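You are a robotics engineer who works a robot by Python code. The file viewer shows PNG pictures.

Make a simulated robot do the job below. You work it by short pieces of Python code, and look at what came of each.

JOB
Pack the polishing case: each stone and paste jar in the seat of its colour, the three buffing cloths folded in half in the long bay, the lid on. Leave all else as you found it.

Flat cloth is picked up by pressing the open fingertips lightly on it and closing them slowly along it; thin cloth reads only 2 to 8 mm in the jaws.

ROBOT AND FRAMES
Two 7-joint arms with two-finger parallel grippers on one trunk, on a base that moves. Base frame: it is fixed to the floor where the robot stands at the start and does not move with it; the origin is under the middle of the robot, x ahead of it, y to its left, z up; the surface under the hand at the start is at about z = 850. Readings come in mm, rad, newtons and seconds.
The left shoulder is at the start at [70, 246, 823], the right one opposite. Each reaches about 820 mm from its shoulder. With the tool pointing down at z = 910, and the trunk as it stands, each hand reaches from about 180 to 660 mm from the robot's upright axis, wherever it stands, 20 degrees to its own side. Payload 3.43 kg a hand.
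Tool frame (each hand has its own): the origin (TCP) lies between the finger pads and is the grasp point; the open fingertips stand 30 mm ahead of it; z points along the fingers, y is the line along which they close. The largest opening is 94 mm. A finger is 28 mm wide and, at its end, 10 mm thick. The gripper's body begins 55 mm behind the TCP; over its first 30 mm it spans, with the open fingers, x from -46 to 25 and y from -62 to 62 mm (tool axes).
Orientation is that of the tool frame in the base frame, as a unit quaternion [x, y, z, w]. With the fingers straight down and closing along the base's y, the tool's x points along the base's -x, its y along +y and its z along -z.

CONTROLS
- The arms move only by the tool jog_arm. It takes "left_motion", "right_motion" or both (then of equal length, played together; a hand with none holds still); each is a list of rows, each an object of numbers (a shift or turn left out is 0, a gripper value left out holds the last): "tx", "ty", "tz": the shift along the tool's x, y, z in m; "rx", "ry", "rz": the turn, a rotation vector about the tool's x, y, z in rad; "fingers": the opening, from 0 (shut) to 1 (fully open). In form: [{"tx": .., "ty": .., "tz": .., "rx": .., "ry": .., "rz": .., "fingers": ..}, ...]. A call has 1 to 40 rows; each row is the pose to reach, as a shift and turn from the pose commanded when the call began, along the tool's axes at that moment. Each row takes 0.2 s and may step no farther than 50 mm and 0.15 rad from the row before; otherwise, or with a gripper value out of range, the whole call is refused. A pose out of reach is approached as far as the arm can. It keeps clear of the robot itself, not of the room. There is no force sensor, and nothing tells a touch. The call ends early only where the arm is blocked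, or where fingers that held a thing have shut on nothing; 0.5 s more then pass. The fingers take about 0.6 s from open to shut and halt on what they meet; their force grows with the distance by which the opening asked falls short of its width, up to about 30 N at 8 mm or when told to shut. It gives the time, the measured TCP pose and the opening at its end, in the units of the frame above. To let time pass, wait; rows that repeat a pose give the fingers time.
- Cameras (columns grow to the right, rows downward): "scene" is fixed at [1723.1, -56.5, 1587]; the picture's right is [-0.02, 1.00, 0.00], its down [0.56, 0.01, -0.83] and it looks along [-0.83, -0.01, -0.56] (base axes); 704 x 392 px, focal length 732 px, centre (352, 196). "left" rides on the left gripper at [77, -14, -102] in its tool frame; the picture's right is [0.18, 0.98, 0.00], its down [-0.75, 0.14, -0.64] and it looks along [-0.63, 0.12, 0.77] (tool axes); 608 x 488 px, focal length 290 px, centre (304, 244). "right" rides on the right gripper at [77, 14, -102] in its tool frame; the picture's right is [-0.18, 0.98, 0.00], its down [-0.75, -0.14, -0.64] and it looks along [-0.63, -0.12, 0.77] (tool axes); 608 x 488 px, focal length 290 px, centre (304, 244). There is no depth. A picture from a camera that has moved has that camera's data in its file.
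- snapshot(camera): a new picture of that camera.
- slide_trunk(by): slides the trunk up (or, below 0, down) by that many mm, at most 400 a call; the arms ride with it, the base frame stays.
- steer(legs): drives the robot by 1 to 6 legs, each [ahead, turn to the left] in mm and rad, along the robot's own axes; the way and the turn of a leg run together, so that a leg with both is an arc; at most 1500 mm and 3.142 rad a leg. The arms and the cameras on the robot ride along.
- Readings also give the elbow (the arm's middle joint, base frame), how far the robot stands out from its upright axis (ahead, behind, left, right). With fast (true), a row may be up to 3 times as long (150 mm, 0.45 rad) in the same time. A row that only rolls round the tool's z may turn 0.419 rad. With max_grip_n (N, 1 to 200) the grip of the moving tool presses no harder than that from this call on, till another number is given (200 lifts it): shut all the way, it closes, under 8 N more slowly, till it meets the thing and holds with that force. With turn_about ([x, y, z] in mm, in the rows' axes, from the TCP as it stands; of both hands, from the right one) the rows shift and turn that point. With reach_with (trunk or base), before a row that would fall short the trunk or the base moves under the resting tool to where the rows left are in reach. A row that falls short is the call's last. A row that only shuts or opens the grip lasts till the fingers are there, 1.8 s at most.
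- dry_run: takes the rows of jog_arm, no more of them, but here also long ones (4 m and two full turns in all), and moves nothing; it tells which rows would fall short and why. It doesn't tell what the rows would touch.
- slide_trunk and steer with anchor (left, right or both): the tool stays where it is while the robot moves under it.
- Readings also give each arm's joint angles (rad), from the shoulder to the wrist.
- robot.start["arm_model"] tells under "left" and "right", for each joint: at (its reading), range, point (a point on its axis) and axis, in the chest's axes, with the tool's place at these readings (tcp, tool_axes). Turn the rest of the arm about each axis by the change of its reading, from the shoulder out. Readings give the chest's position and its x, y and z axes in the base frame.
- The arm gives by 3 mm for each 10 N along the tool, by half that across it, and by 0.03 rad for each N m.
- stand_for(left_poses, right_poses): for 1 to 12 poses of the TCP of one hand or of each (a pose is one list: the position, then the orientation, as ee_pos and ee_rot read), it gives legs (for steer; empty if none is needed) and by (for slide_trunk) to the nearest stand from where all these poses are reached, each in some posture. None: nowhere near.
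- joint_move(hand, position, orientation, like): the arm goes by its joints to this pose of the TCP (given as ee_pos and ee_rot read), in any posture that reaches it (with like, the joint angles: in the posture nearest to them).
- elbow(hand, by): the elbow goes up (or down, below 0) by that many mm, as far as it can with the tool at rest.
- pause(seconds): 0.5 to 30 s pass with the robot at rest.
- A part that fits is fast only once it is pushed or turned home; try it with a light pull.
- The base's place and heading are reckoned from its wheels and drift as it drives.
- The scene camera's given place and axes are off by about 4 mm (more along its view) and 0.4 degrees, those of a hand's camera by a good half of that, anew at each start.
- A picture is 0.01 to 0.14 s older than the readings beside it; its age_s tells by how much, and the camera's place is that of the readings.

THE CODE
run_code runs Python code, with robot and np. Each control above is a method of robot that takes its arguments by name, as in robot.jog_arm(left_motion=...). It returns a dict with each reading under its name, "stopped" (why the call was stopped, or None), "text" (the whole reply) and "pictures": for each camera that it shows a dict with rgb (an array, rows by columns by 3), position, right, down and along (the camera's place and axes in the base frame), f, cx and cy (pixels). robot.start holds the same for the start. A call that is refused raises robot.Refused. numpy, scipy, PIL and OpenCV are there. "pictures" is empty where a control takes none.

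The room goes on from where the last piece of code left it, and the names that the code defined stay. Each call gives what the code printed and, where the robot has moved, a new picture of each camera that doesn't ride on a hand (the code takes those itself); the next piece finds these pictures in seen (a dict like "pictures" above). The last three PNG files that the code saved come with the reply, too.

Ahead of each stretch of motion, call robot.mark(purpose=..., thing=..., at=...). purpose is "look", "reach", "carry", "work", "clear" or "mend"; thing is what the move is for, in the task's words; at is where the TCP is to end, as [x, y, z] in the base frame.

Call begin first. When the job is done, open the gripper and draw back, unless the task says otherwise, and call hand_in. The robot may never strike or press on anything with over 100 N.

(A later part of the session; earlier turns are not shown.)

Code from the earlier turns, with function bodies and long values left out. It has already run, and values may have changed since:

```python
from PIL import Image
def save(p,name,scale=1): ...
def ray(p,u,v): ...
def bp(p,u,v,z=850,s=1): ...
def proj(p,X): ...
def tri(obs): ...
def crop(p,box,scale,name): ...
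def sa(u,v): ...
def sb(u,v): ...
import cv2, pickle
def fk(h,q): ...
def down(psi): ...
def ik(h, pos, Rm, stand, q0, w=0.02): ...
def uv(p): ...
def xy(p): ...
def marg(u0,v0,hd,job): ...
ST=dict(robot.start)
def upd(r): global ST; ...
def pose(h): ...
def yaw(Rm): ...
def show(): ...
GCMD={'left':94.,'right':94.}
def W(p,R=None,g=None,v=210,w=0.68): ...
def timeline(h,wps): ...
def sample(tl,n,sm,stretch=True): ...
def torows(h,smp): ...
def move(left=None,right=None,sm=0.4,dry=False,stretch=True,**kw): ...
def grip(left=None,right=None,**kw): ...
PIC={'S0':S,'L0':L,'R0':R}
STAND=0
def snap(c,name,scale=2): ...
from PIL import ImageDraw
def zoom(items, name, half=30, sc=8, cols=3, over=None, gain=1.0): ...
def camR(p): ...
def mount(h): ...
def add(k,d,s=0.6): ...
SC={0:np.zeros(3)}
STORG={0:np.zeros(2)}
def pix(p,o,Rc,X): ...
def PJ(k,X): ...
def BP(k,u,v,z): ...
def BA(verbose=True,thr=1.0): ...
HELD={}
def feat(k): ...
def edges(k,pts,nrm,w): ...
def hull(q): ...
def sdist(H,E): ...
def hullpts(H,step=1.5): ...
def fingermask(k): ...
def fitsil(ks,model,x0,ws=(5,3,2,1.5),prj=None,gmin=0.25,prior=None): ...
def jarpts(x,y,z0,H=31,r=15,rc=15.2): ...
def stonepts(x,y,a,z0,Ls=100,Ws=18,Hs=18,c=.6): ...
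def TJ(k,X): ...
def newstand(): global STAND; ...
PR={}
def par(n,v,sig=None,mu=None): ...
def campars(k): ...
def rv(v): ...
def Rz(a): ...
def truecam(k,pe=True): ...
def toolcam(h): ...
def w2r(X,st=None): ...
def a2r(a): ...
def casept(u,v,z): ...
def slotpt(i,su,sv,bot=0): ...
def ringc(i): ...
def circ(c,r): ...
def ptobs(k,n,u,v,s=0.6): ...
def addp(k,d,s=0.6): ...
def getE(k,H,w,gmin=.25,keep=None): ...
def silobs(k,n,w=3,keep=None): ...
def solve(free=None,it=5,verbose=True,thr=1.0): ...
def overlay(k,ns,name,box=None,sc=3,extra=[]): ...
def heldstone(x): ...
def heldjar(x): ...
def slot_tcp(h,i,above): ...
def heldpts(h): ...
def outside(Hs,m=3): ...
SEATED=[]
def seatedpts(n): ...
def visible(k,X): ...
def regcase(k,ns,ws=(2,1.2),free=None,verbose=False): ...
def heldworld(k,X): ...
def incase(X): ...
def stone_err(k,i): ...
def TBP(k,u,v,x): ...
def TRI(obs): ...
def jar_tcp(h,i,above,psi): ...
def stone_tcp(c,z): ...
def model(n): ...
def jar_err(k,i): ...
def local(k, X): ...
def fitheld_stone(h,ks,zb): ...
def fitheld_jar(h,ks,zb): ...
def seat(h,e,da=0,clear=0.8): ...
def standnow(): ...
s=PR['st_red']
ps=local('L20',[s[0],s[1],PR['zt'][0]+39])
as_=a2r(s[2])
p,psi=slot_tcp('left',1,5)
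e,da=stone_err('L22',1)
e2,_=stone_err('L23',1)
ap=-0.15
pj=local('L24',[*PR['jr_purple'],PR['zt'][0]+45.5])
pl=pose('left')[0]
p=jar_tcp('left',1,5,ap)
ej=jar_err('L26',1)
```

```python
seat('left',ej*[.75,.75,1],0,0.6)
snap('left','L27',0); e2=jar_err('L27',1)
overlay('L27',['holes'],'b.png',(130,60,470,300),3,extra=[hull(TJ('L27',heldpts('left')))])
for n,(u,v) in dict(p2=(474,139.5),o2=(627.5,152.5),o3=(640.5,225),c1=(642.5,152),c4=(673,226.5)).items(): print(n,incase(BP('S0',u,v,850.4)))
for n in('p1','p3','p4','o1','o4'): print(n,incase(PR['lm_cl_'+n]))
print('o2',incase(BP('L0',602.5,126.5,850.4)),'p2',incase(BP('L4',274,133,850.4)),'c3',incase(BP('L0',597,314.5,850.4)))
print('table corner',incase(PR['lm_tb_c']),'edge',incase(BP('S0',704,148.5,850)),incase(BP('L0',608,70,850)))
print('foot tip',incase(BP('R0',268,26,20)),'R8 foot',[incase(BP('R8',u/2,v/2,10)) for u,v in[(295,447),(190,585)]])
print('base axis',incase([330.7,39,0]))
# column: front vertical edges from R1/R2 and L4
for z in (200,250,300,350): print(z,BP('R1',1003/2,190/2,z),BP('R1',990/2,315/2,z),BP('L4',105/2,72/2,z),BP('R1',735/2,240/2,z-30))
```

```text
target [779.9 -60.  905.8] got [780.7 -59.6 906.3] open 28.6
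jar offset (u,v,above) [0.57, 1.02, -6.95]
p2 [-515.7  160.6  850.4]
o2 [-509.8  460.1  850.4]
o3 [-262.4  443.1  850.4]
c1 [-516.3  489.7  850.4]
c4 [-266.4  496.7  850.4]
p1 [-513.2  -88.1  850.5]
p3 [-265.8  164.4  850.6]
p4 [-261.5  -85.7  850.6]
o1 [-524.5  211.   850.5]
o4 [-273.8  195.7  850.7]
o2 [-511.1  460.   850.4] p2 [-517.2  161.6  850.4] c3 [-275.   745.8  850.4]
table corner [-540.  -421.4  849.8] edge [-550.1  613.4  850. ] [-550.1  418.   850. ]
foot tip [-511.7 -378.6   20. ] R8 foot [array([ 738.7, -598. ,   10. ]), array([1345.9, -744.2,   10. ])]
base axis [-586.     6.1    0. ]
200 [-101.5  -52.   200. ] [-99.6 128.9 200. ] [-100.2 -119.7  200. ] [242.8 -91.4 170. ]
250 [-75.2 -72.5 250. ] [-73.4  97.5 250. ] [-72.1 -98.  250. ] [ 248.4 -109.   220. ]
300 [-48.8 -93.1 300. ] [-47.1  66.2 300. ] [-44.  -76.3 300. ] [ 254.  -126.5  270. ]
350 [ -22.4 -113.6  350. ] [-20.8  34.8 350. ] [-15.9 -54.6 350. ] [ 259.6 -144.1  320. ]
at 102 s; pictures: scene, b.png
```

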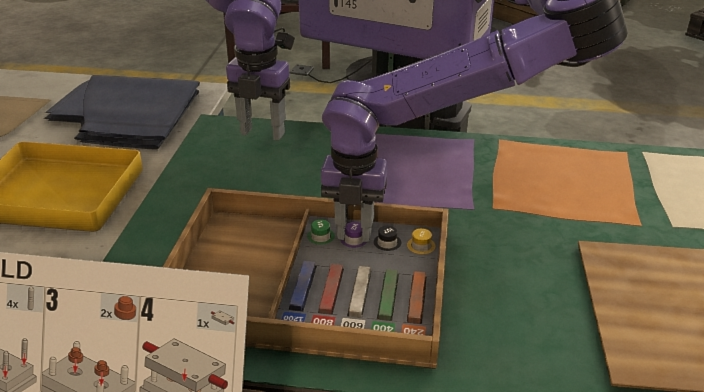

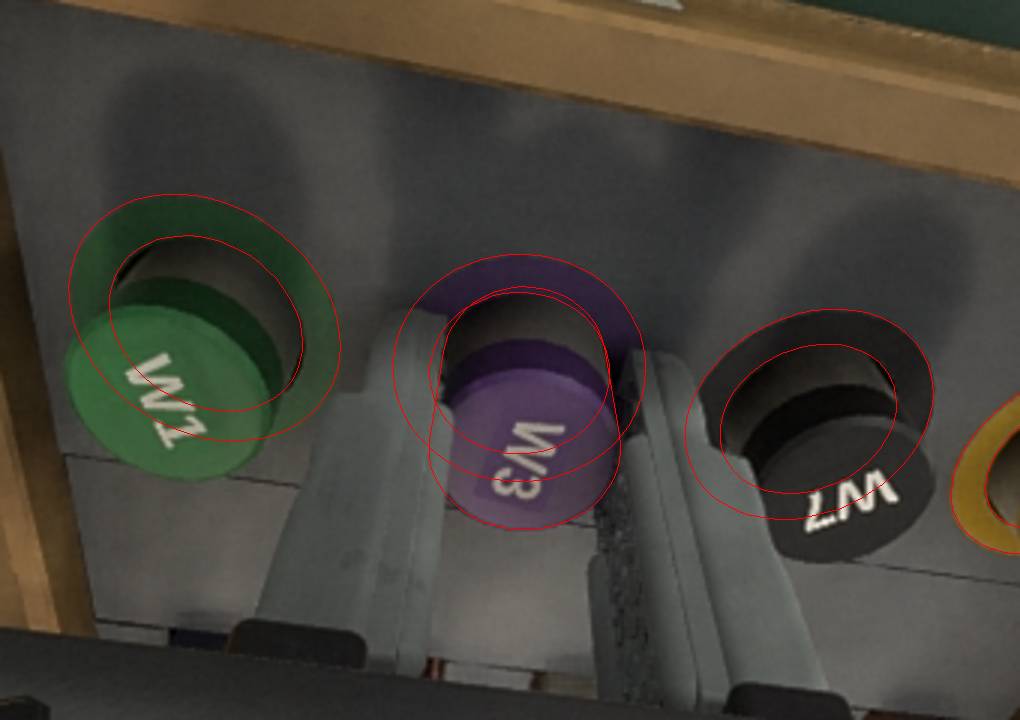

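```python
ims=[Image.fromarray(PIC[k]['rgb']).crop(b).resize(((b[2]-b[0])*3,(b[3]-b[1])*3),Image.BICUBIC) for k,b in [('L16',(0,290,130,488)),('L24',(0,260,130,458)),('R5',(0,290,130,488)),('R12',(478,290,608,488)),('R8',(0,290,130,488)),('L18',(0,290,130,488)),('R6',(0,290,130,488)),('L22',(0,290,130,488))]]
M=Image.new('RGB',(4*394,2*598))
for i,t in enumerate(ims): M.paste(t,((i%4)*394,(i//4)*598))
M.save('a.png')
for z in(950,1000,1050,1100,1150): print(z,incase(BP('S0',249,275,z)),incase(BP('S0',0,252,z)),incase(BP('S0',244,392,z-100)))
print('far table edge',incase(BP('L24',100,232,850)),incase(BP('L24',500,280,850)))
```

```text
950 [  79.7 -138.5  950. ] [  84.4 -492.3  950. ] [ 191.  -122.5  850. ]
1000 [ 136.9 -119.  1000. ] [ 141.2 -444.7 1000. ] [ 232.8 -106.8  900. ]
1050 [ 194.1  -99.5 1050. ] [ 198.  -397.2 1050. ] [274.5 -91.  950. ]
1100 [ 251.3  -79.9 1100. ] [ 254.9 -349.6 1100. ] [ 316.3  -75.3 1000. ]
1150 [ 308.5  -60.4 1150. ] [ 311.7 -302.  1150. ] [ 358.   -59.5 1050. ]
far table edge [178.5  41.  850. ] [170.9 381.7 850. ]
at 102 s; pictures: a.png
```

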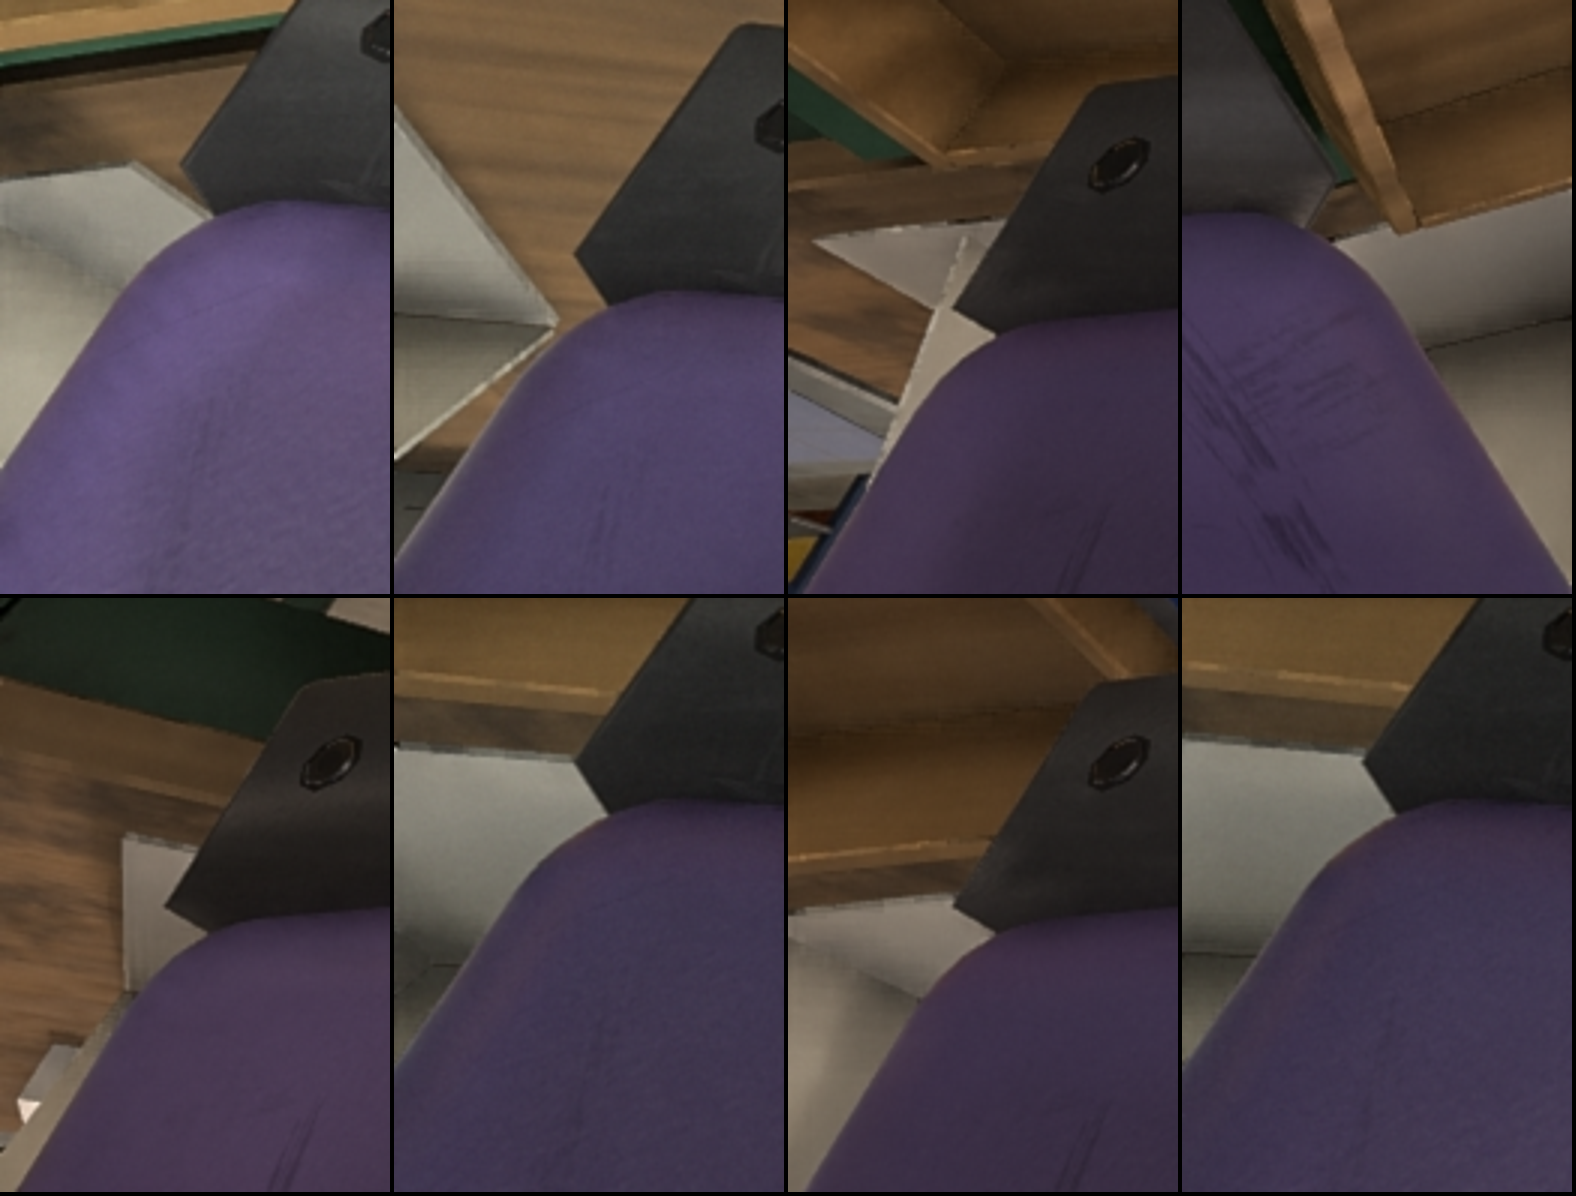

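```python
def RAY(k,u,v):
    p=PIC[k];o,Rc=truecam(k); d=Rc@np.array([(u-p['cx'])/p['f'],(v-p['cy'])/p['f'],1]); return o,d/np.linalg.norm(d)
o,d1=RAY('S0',249,275);_,d2=RAY('S0',244,392); n=np.cross(d1,d2)
def hit(k,u,v): a,d=RAY(k,u,v); return a+d*((o-a)@n)/(d@n)
A=hit('L24',53.7,367.5);Bq=hit('L24',0,412.5);print(incase(A),incase(Bq),incase(hit('L16',44.5,344.5)))
dd=(Bq-A)/np.linalg.norm(Bq-A); t=np.linalg.lstsq(np.c_[dd,-d1],o-A,rcond=None)[0]; print('top corner',incase(A+dd*t[0]))
```

```text
[409.7 -68.8 853.9] [378.6 -69.4 916.5] [ 252.9 -109.4  831.9]
top corner [ 276.4  -71.4 1121.9]
at 102 s; pictures: none, as the robot has not moved
```

```python
robot.mark(purpose='clear',thing='purple paste jar',at=[781,-60,965])
grip(left=38); HELD['left']=None; SEATED.append('rg_purple')
def basepose(): # true base pose in the case frame
    b=ST['robot x, y, heading']; s=PR['sc_%d'%STAND]; org=np.r_[STORG[STAND],0]
    X=Rz(s[2])@(np.array([b[0],b[1],0])-org)+org+np.r_[s[:2],0]; return np.r_[incase(X)[:2],b[2]+s[2]-PR['case'][2]]
def legs_end(b,legs):
    x,y,h=b
    for L_,t in legs:
        c=L_*(np.sinc(t/2/np.pi)); x+=c*np.cos(h+t/2);y+=c*np.sin(h+t/2);h+=t
    return np.array([x,y,h])
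def C2R(u,v,z): return w2r(casept(u,v,z))
def CA(a=0): return a2r(PR['case'][2]+a)
def pre(b1,u,v,z,a):
    # told-frame pose now which, after driving to b1 (case frame), is at (u,v,z), yaw a
    b0=basepose(); rel=Rz(-b1[2])@np.array([u-b1[0],v-b1[1],0]); q=Rz(b0[2])@rel+[b0[0],b0[1],0]
    return C2R(q[0],q[1],z),CA(a-b1[2]+b0[2])
b0=basepose(); legs=[[-320,-0.6-b0[2]]]; b1=legs_end(b0,legs); print(b0.round(3).tolist(),b1.round(3).tolist())
pl1,al1=pre(b1,-389+92,38,965,-np.pi); pr1,ar1=pre(b1,-389-92,38,965,0); print(pl1,al1,pr1,ar1)
pl=pose('left')[0]; pr=pose('right')[0]
wl=[W(pl+[0,0,55],None,38,v=150),W((pl+pl1)/2*[1,1,0]+[15,15,968],(ap+al1)/2,42,w=.72),W(pl1,al1,46,w=.72)]
wr=[W(pr+[15,30,-3],-0.2,48,v=20),W(pr1,ar1,46,v=90)]
move(left=wl,right=wr,dry=True)
```

```text
[-585.213, 5.152, -0.271] [-874.007, 139.614, -0.6]
[916.6  43.6 965. ] -2.9595926535897927 [735.6  10.3 965. ] 0.18200000000000005
DRY 24 every row is in reach
at 103 s; pictures: scene
```

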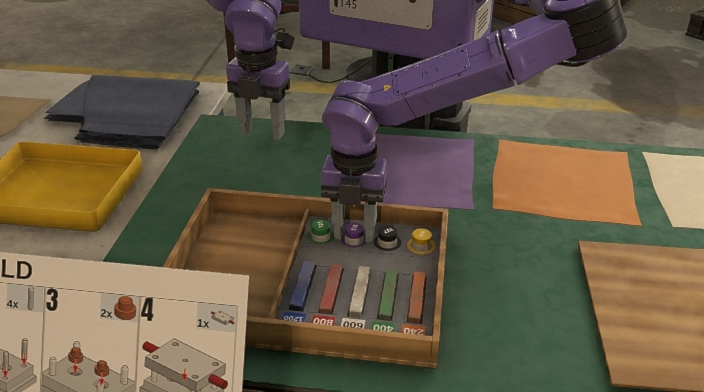

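```python
robot.mark(purpose='reach',thing='purple buffing cloth',at=[float(a) for a in casept(-297,38,965)])
move(left=wl,right=wr); show()
snap('left','L28',0);snap('right','R17',0)
r=upd(robot.steer(legs=[[float(a) for a in l] for l in legs])); show(); newstand(); par('sc_%d'%STAND,SC[STAND],[40,40,.06])
snap('left','L29');snap('right','R18');snap('scene','S18',0)
```

```text
left [916.9  44.2 963.9] yaw -2.955 z-axis [-0.006, -0.001, -1.0] open 44.5 elbow [763.0, 339.0, 1196.0] q [1.504, 0.892, 1.499, 1.646, -1.079, -1.747, -1.241]
right [735.9  10.4 964.3] yaw 0.182 z-axis [-0.001, -0.006, -1.0] open 47.5 elbow [574.0, -257.0, 1274.0] q [1.833, -0.173, 1.182, 1.478, -0.852, -1.401, 1.335]
base [330.7, 39.1, -0.418] chest [328.6, 37.1, 1211.5] t 108.1 out [620.0, 270.0, 520.0, 310.0]
left [617.8  29.6 963.9] yaw 2.993 z-axis [-0.004, -0.002, -1.0] open 44.5 elbow [569.0, 360.0, 1196.0] q [1.506, 0.895, 1.497, 1.653, -1.084, -1.744, -1.239]
right [436.3  56.2 964.2] yaw -0.152 z-axis [-0.004, -0.004, -1.0] open 47.5 elbow [195.0, -143.0, 1274.0] q [1.834, -0.173, 1.182, 1.478, -0.852, -1.401, 1.333]
base [56.6, 214.9, -0.752] chest [60.3, 215.3, 1211.5] t 111.0 out [620.0, 270.0, 520.0, 310.0]
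at 111 s; pictures: scene, L29.png, R18.png
```

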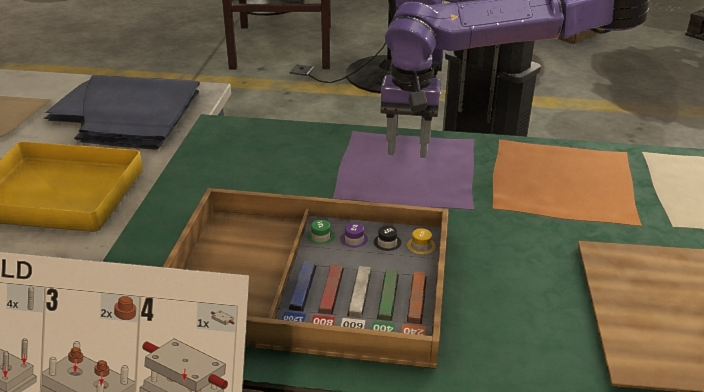

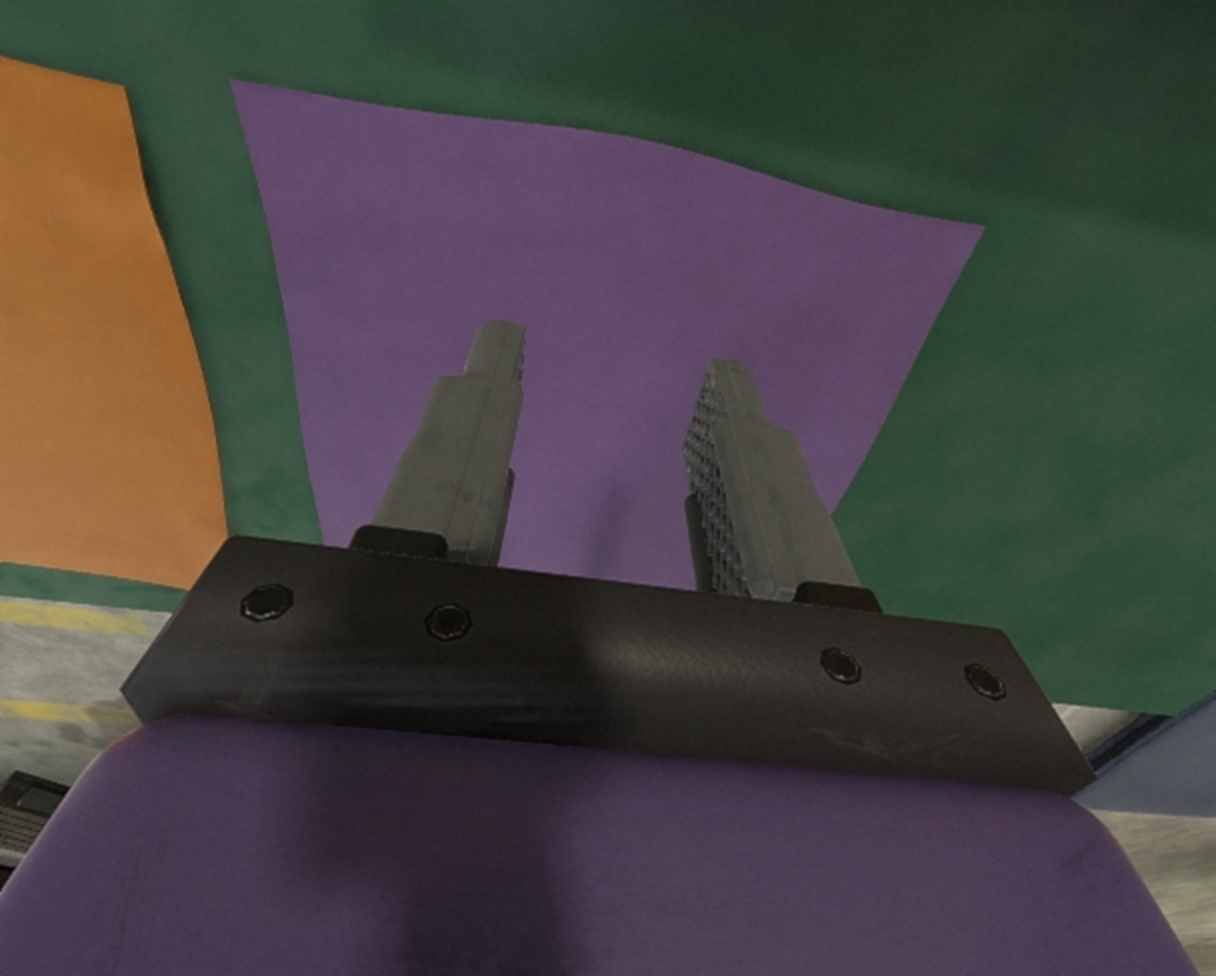

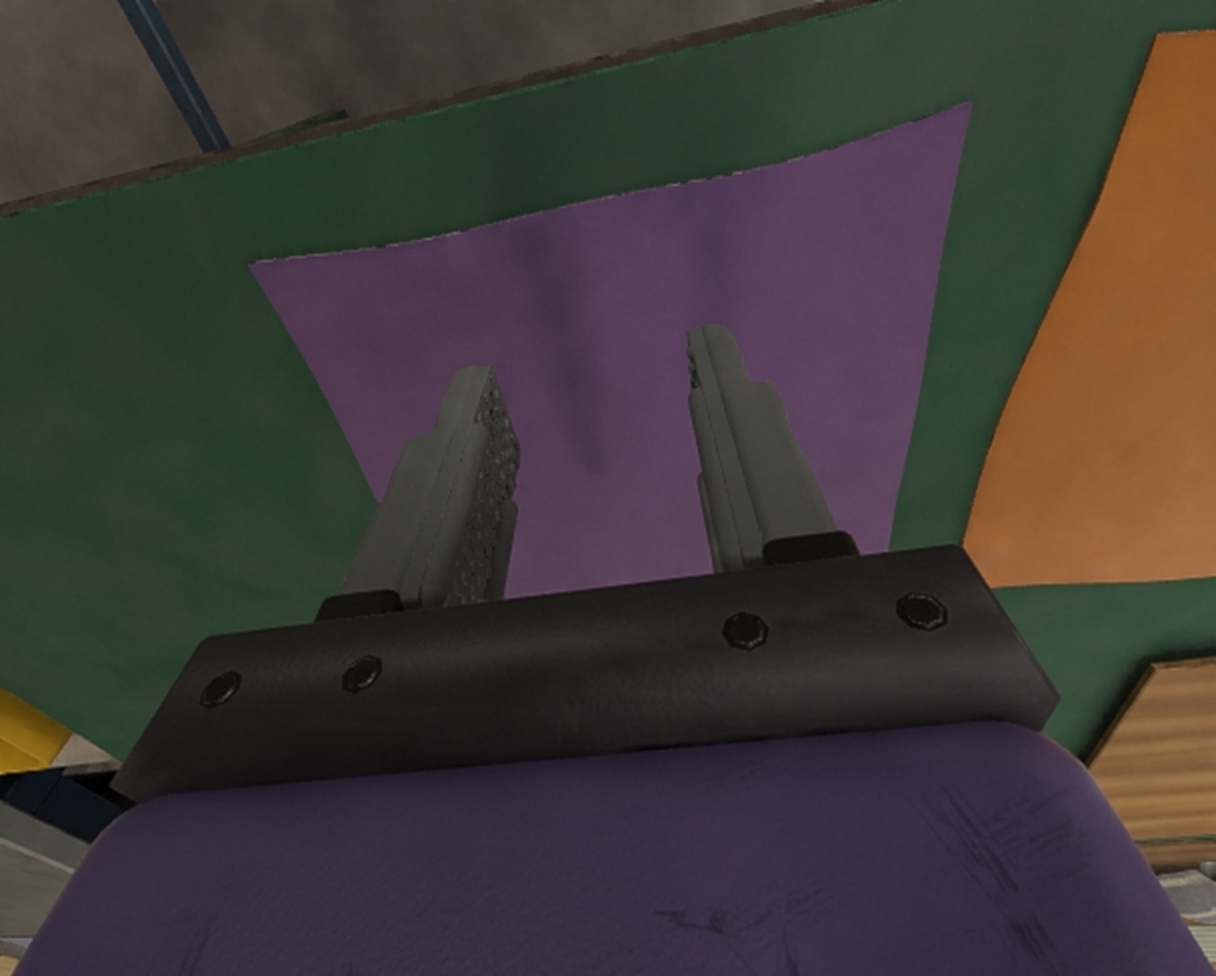

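```python
addp('L29',{'cl_p3':(114.7,39.7),'cl_p4':(493,113.3),'cl_o4':(62.5,43)},0.8)
addp('R18',{'cl_p1':(124,132),'cl_p2':(486.3,50.3),'cl_o1':(578,16.7)},0.8)
addp('S0',{'cl_p2':(474,139.5)},0.8); addp('L4',{'cl_p2':(274,133)},0.8)
solve(free=['sc_3','lm_cl_p2'],it=3,verbose=False); solve(it=2,verbose=['sc_3','zt','zc'])
print(basepose().round(3).tolist())
def ortho(k,box,z=850.5,res=1.0):
    u0,u1,v0,v1=box; U,V=np.meshgrid(np.arange(u1,u0,-res),np.arange(v1,v0,-res),indexing='ij')
    c=PR['case']; X=np.stack([U,V,np.full(U.shape,z)],-1)@Rz(c[2]).T+[c[0],c[1],0]; q=PJ(k,X)
    im=cv2.remap(PIC[k]['rgb'],(q[...,0]-.5).astype(np.float32),(q[...,1]-.5).astype(np.float32),cv2.INTER_CUBIC)
    return im,U,V
def orthoimg(ks,box,name,z=850.5,res=0.5,lines=[]):
    ts=[]
    for k in ks:
        im=Image.fromarray(ortho(k,box,z,res)[0]); d=ImageDraw.Draw(im); f=lambda u,v:((box[3]-v)/res,(box[1]-u)/res)
        for u in range(int(np.ceil(box[0]/50))*50,int(box[1]),50):
            d.text((2,f(u,0)[1]-5),str(u),fill='yellow')
            for v in range(int(np.ceil(box[2]/50))*50,int(box[3]),50):
                x,y=f(u,v); d.line([x-3,y,x+3,y],fill='yellow');d.line([x,y-3,x,y+3],fill='yellow'); d.text((x-8,2),str(v),fill='yellow')
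        for ln in lines: d.line([f(*p) for p in ln],fill='red')
        d.text((im.width-30,im.height-12),k,fill='white'); ts.append(np.asarray(im))
    Image.fromarray(np.concatenate(ts,1)).save(name)
def midline(k,box,cen,z=850.5):
    im,U,V=ortho(k,box,z,0.5); a=im.astype(float); ch=a/a.sum(-1,keepdims=True).clip(1)
    i,j=int((box[1]-cen[0])*2),int((box[3]-cen[1])*2); c0=np.median(ch[i-30:i+30,j-30:j+30].reshape(-1,3),0); g=np.array([.25,.43,.32])
    m=(np.linalg.norm(ch-c0,axis=-1)<np.linalg.norm(ch-g,axis=-1)).astype(np.uint8)
    n,lab=cv2.connectedComponents(m); m=lab==lab[i,j]; out=[]
    for u in np.arange(cen[0]-105,cen[0]+106,15):
        r=m[int((box[1]-u)*2)]; vv=V[0][r]; out.append((u,vv.min(),vv.max(),(vv.min()+vv.max())/2))
    out=np.array(out); print(out.T); return np.polyfit(out[:,0],out[:,3],1)
cf=midline('S5' if False else 'S0',(-540,-240,-110,185),(-389,38)); print(np.polyval(cf,[-481,-297]))
for n in('p1','p2','p3','p4'): print(n,incase(PR['lm_cl_'+n]))
orthoimg(['S0','L29','R18'],(-540,-240,-110,185),'a.png',res=0.6,lines=[[(-520,np.polyval(cf,-520)),(-260,np.polyval(cf,-260))]])
```

```text
cost 376.2
zt [849.97] sd [0.49]
zc [0.5588] sd [0.37]
sc_3 [-3.53, -3.83, 0.0154] sd [0.69, 1.3, 0.0023]
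big []
[-884.65, 138.435, -0.599]
[[-494.  -479.  -464.  -449.  -434.  -419.  -404.  -389.  -374.  -359.
  -344.  -329.  -314.  -299.  -284. ]
 [ -89.   -88.5  -88.5  -89.   -90.   -91.5  -92.5  -92.5  -92.5  -92.5
   -91.5  -90.5  -89.   -88.   -87.5]
 [ 162.5  162.   162.   162.   162.5  162.5  163.   162.5  162.   161.5
   161.   160.5  161.   162.   164. ]
 [  36.8   36.8   36.8   36.5   36.2   35.5   35.2   35.    34.8   34.5
    34.8   35.    36.    37.    38.2]]
[36.  35.8]
p1 [-513.   -88.   850.4]
p2 [-517.4  161.7  850.5]
p3 [-265.9  164.3  850.5]
p4 [-261.4  -85.9  850.6]
at 111 s; pictures: a.png
```

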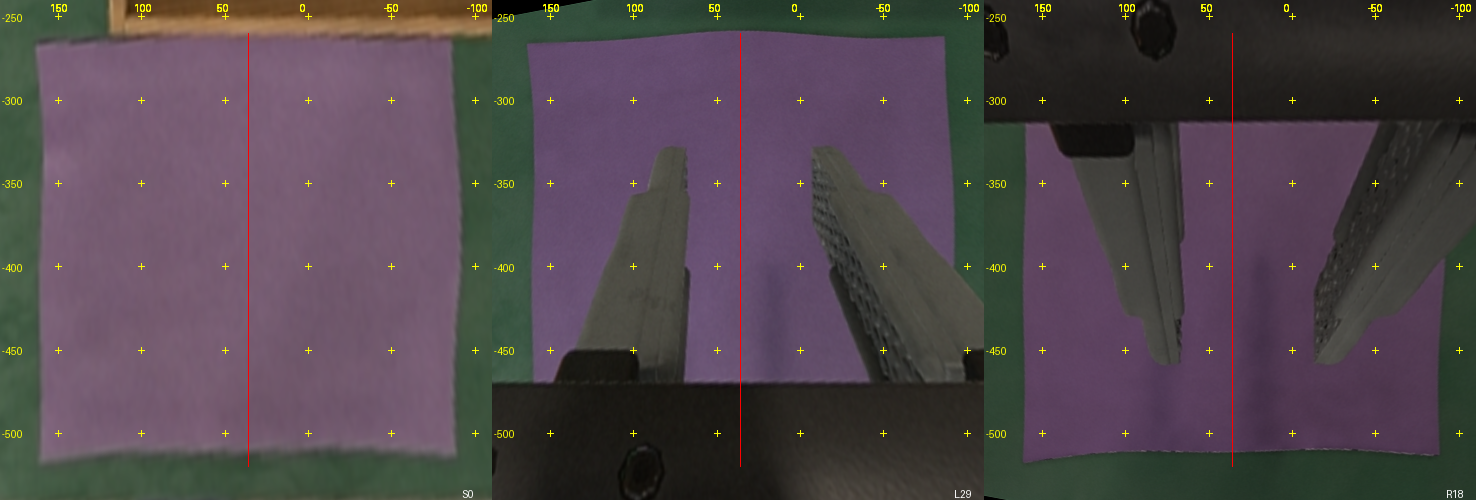

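```python
ZP=879.5
pf=C2R(-293,37,ZP); pn=C2R(-477,36.5,ZP)
robot.mark(purpose='reach',thing='purple buffing cloth',at=[float(a) for a in pf])
move(left=[W(pf+[0,0,14],CA(-np.pi),46,v=130),W(pf,CA(-np.pi),46,v=30)],right=[W(pn+[0,0,14],CA(0),46,v=130),W(pn,CA(0),46,v=30)])
print(pf,pn); show()
snap('left','L30',0);snap('right','R19',0)
def duo(a,b,name,box=(0,0,608,330),sc=1.3):
    ims=[Image.fromarray(PIC[k]['rgb']).crop(box) for k in(a,b)]; ims=[i.resize((int(i.width*sc),int(i.height*sc)),Image.BICUBIC) for i in ims]
    Image.fromarray(np.concatenate([np.asarray(i) for i in ims],1)).save(name)
duo('L30','R19','a.png')
```

```text
[625.9  24.5 879.5] [443.9  52.  879.5]
left [625.8  24.8 881.8] yaw 2.985 z-axis [0.006, -0.0, -1.0] open 44.5 elbow [566.0, 343.0, 1161.9] q [1.356, 0.824, 1.473, 1.524, -1.258, -1.559, -1.358]
right [443.3  52.5 881.5] yaw -0.152 z-axis [0.004, -0.002, -1.0] open 44.7 elbow [207.0, -131.0, 1224.0] q [1.67, -0.241, 1.059, 1.356, -0.991, -1.267, 1.265]
base [56.6, 214.8, -0.752] chest [59.0, 216.0, 1211.1] t 113.1 out [620.0, 270.0, 510.0, 310.0]
at 113 s; pictures: scene, a.png
```

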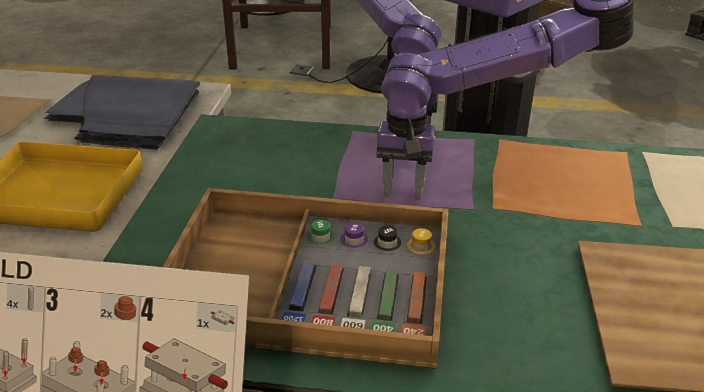

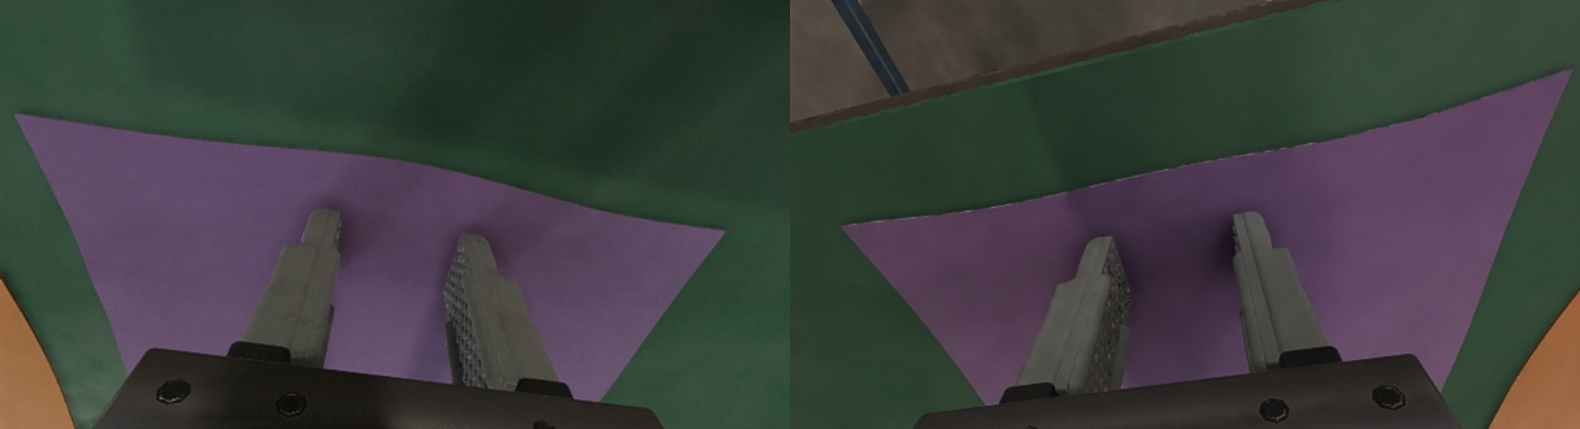

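```python
def pinch(g0=44):
    rows=[dict(fingers=float(g/94)) for g in list(np.arange(g0-5,4,-5.5))+[0,0]]
    r=upd(robot.jog_arm(left_motion=rows,right_motion=rows,max_grip_n=25)); GCMD['left']=GCMD['right']=0; return r
robot.mark(purpose='work',thing='purple buffing cloth',at=[float(a) for a in pf])
pinch(); show()
snap('left','L31',0);snap('right','R20',0);snap('scene','S20',0)
duo('L31','R20','a.png'); crop(PIC['S20'],(310,100,500,230),6,'b.png')
```

```text
left [624.9  23.7 882.1] yaw 2.989 z-axis [0.002, -0.002, -1.0] open 2.3 elbow [566.0, 342.0, 1162.0] q [1.358, 0.822, 1.471, 1.522, -1.25, -1.557, -1.358]
right [443.3  52.5 881.5] yaw -0.156 z-axis [0.006, -0.002, -1.0] open 2.3 elbow [207.0, -131.0, 1224.0] q [1.67, -0.241, 1.059, 1.356, -0.991, -1.264, 1.269]
base [56.6, 214.9, -0.752] chest [58.7, 215.7, 1211.0] t 116.6 out [620.0, 270.0, 510.0, 310.0]
at 117 s; pictures: scene, a.png, b.png
```

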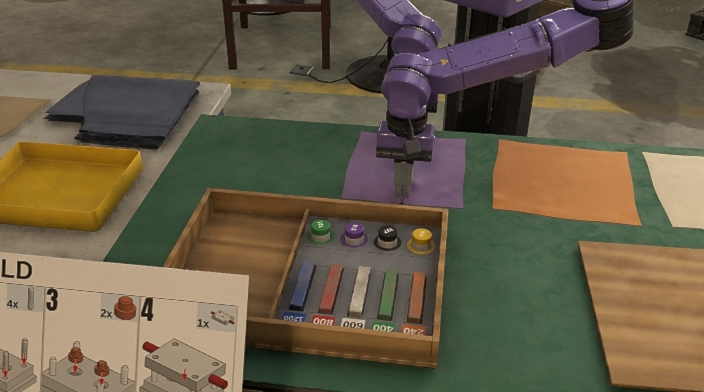

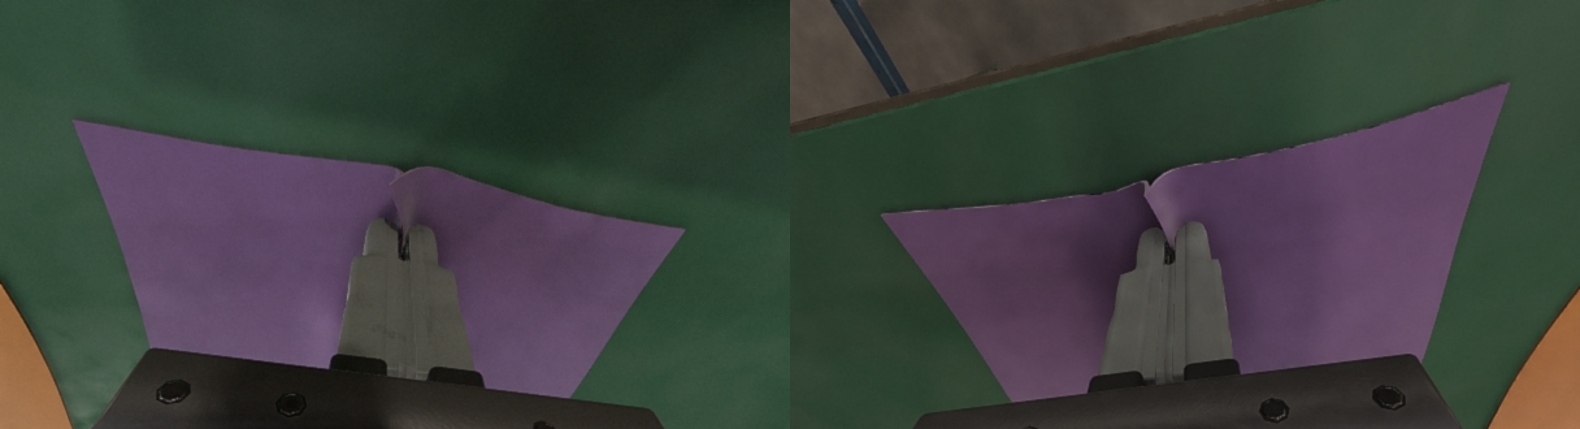

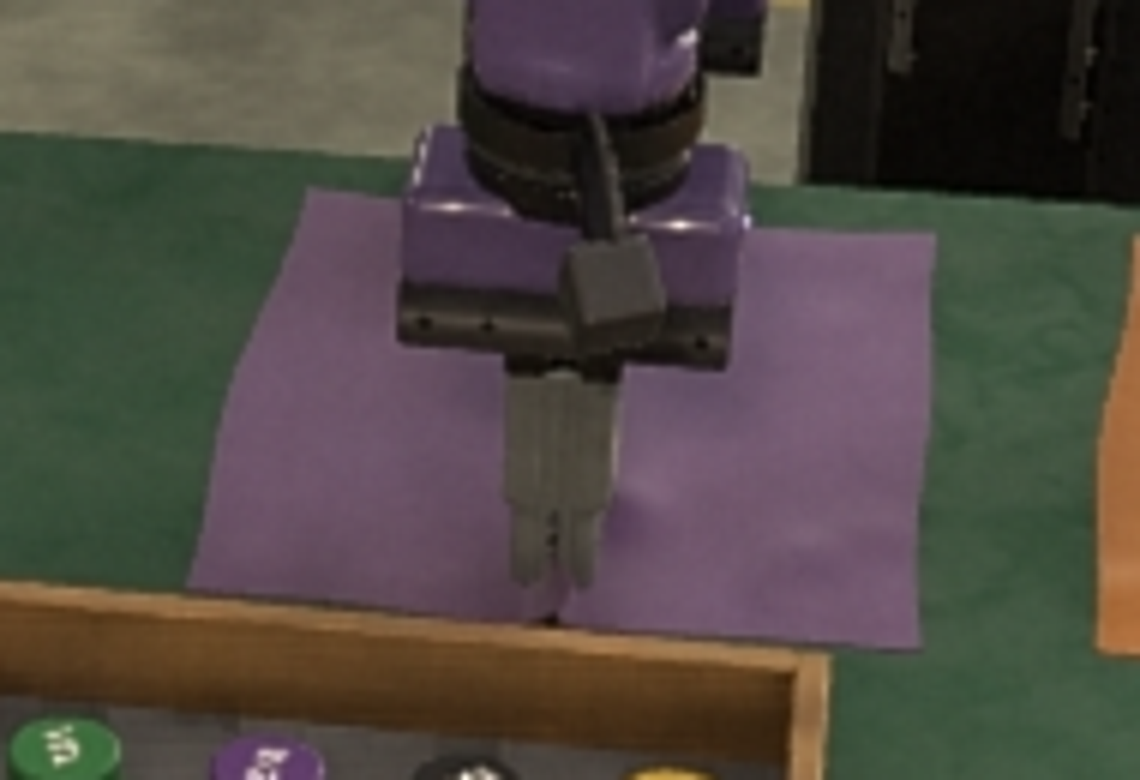

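```python
for k,pp in(('L31',[(73/1.3,119/1.3),(686/1.3,230/1.3)]),('R20',[((881-790)/1.3,214/1.3),((1509-790)/1.3,83/1.3)])):
    print([incase(BP(k,u,v,850.5)) for u,v in pp],incase(heldworld(k,np.array([0,0,30.]))))
pl=pose('left')[0]; pr=pose('right')[0]
robot.mark(purpose='work',thing='purple buffing cloth',at=[float(pl[0]),float(pl[1]),1060])
move(left=[W([*pl[:2],1062],CA(-np.pi),v=110)],right=[W([*pr[:2],1062],CA(0),v=110)]); show()
snap('left','L32',0);snap('right','R21',0);snap('scene','S21',0)
duo('L32','R21','a.png'); crop(PIC['S21'],(310,40,500,230),5,'b.png')
```

```text
[array([-265.7,  145.4,  850.5]), array([-264.8,  -72.3,  850.5])] [-293.9   36.   852.3]
[array([-514.5,  -68.2,  850.5]), array([-516.3,  145.9,  850.5])] [-476.9   36.9  851.6]
left [ 625.1   24.3 1059.9] yaw 2.987 z-axis [0.002, 0.004, -1.0] open 2.3 elbow [569.0, 354.9, 1234.0] q [1.674, 0.878, 1.538, 1.618, -0.857, -1.976, -1.152]
right [ 444.7   52.1 1060.9] yaw -0.146 z-axis [-0.002, 0.006, -1.0] open 2.3 elbow [180.0, -144.0, 1317.0] q [1.972, -0.129, 1.311, 1.447, -0.649, -1.588, 1.333]
base [56.6, 214.9, -0.752] chest [59.8, 215.5, 1213.4] t 119.5 out [620.0, 270.0, 520.0, 310.0]
at 120 s; pictures: scene, a.png, b.png
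```

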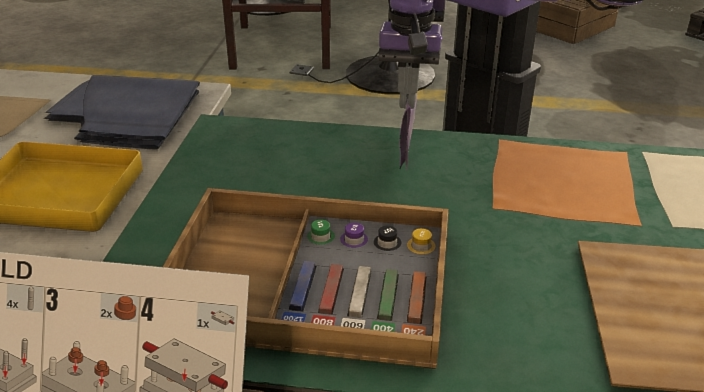

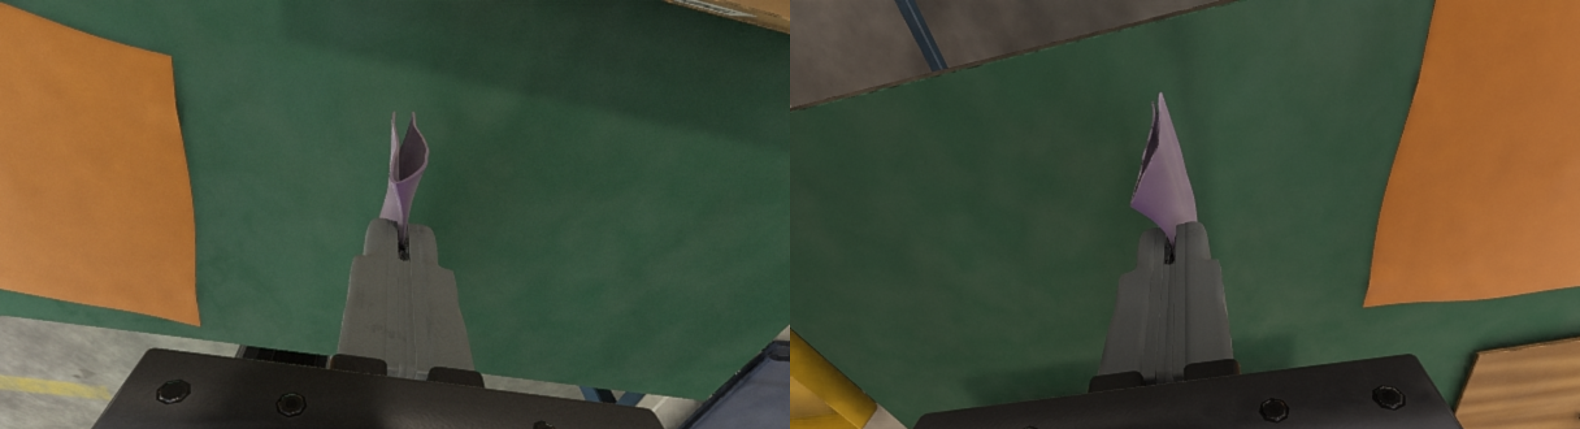

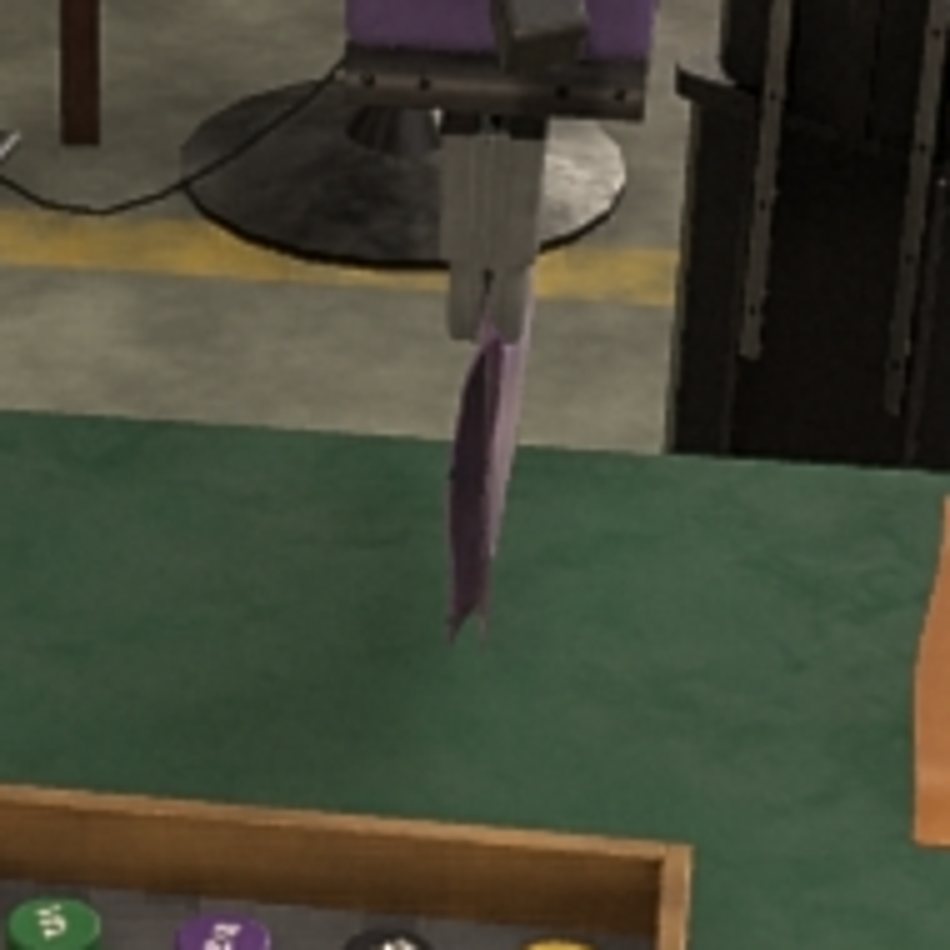

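```python
for a,b in(((395/1.3,112/1.3),(310+483/5,40+642/5)),((413/1.3,112/1.3),(310+450/5,40+642/5))):
    X,e=TRI([('L32',*a),('S21',*b)]); print(incase(X),e)
zh=X[2]; assert zh>908
b0=basepose(); legs=[[355,0.05]]; b1=legs_end(b0,legs); print(b1.round(3).tolist())
robot.mark(purpose='carry',thing='purple buffing cloth',at=[float(a) for a in casept(56,-140,900)])
r=upd(robot.steer(legs=legs)); show(); newstand(); par('sc_%d'%STAND,SC[STAND],[40,40,.06])
snap('left','L33',0);snap('right','R22',0);snap('scene','S22',0)
overlay('L33',['slots','holes'],'a.png',None,2);overlay('R22',['slots','holes'],'b.png',None,2)
```

```text
[-265.3   42.5  923.3] [0.1, 0.1]
[-263.5   31.9  923.4] [0.5, 0.5]
[-586.566, -54.295, -0.549]
left [ 900.5 -175.3 1059.1] yaw 3.050 z-axis [0.002, 0.004, -1.0] open 2.3 elbow [824.0, 152.0, 1234.0] q [1.674, 0.878, 1.538, 1.618, -0.859, -1.974, -1.154]
right [ 717.9 -158.8 1059.8] yaw -0.088 z-axis [-0.004, 0.006, -1.0] open 2.3 elbow [465.0, -370.0, 1317.0] q [1.972, -0.127, 1.311, 1.45, -0.651, -1.585, 1.333]
base [325.8, -15.2, -0.694] chest [324.6, -18.5, 1213.4] t 122.6 out [620.0, 270.0, 520.0, 310.0]
at 123 s; pictures: scene, a.png, b.png
```

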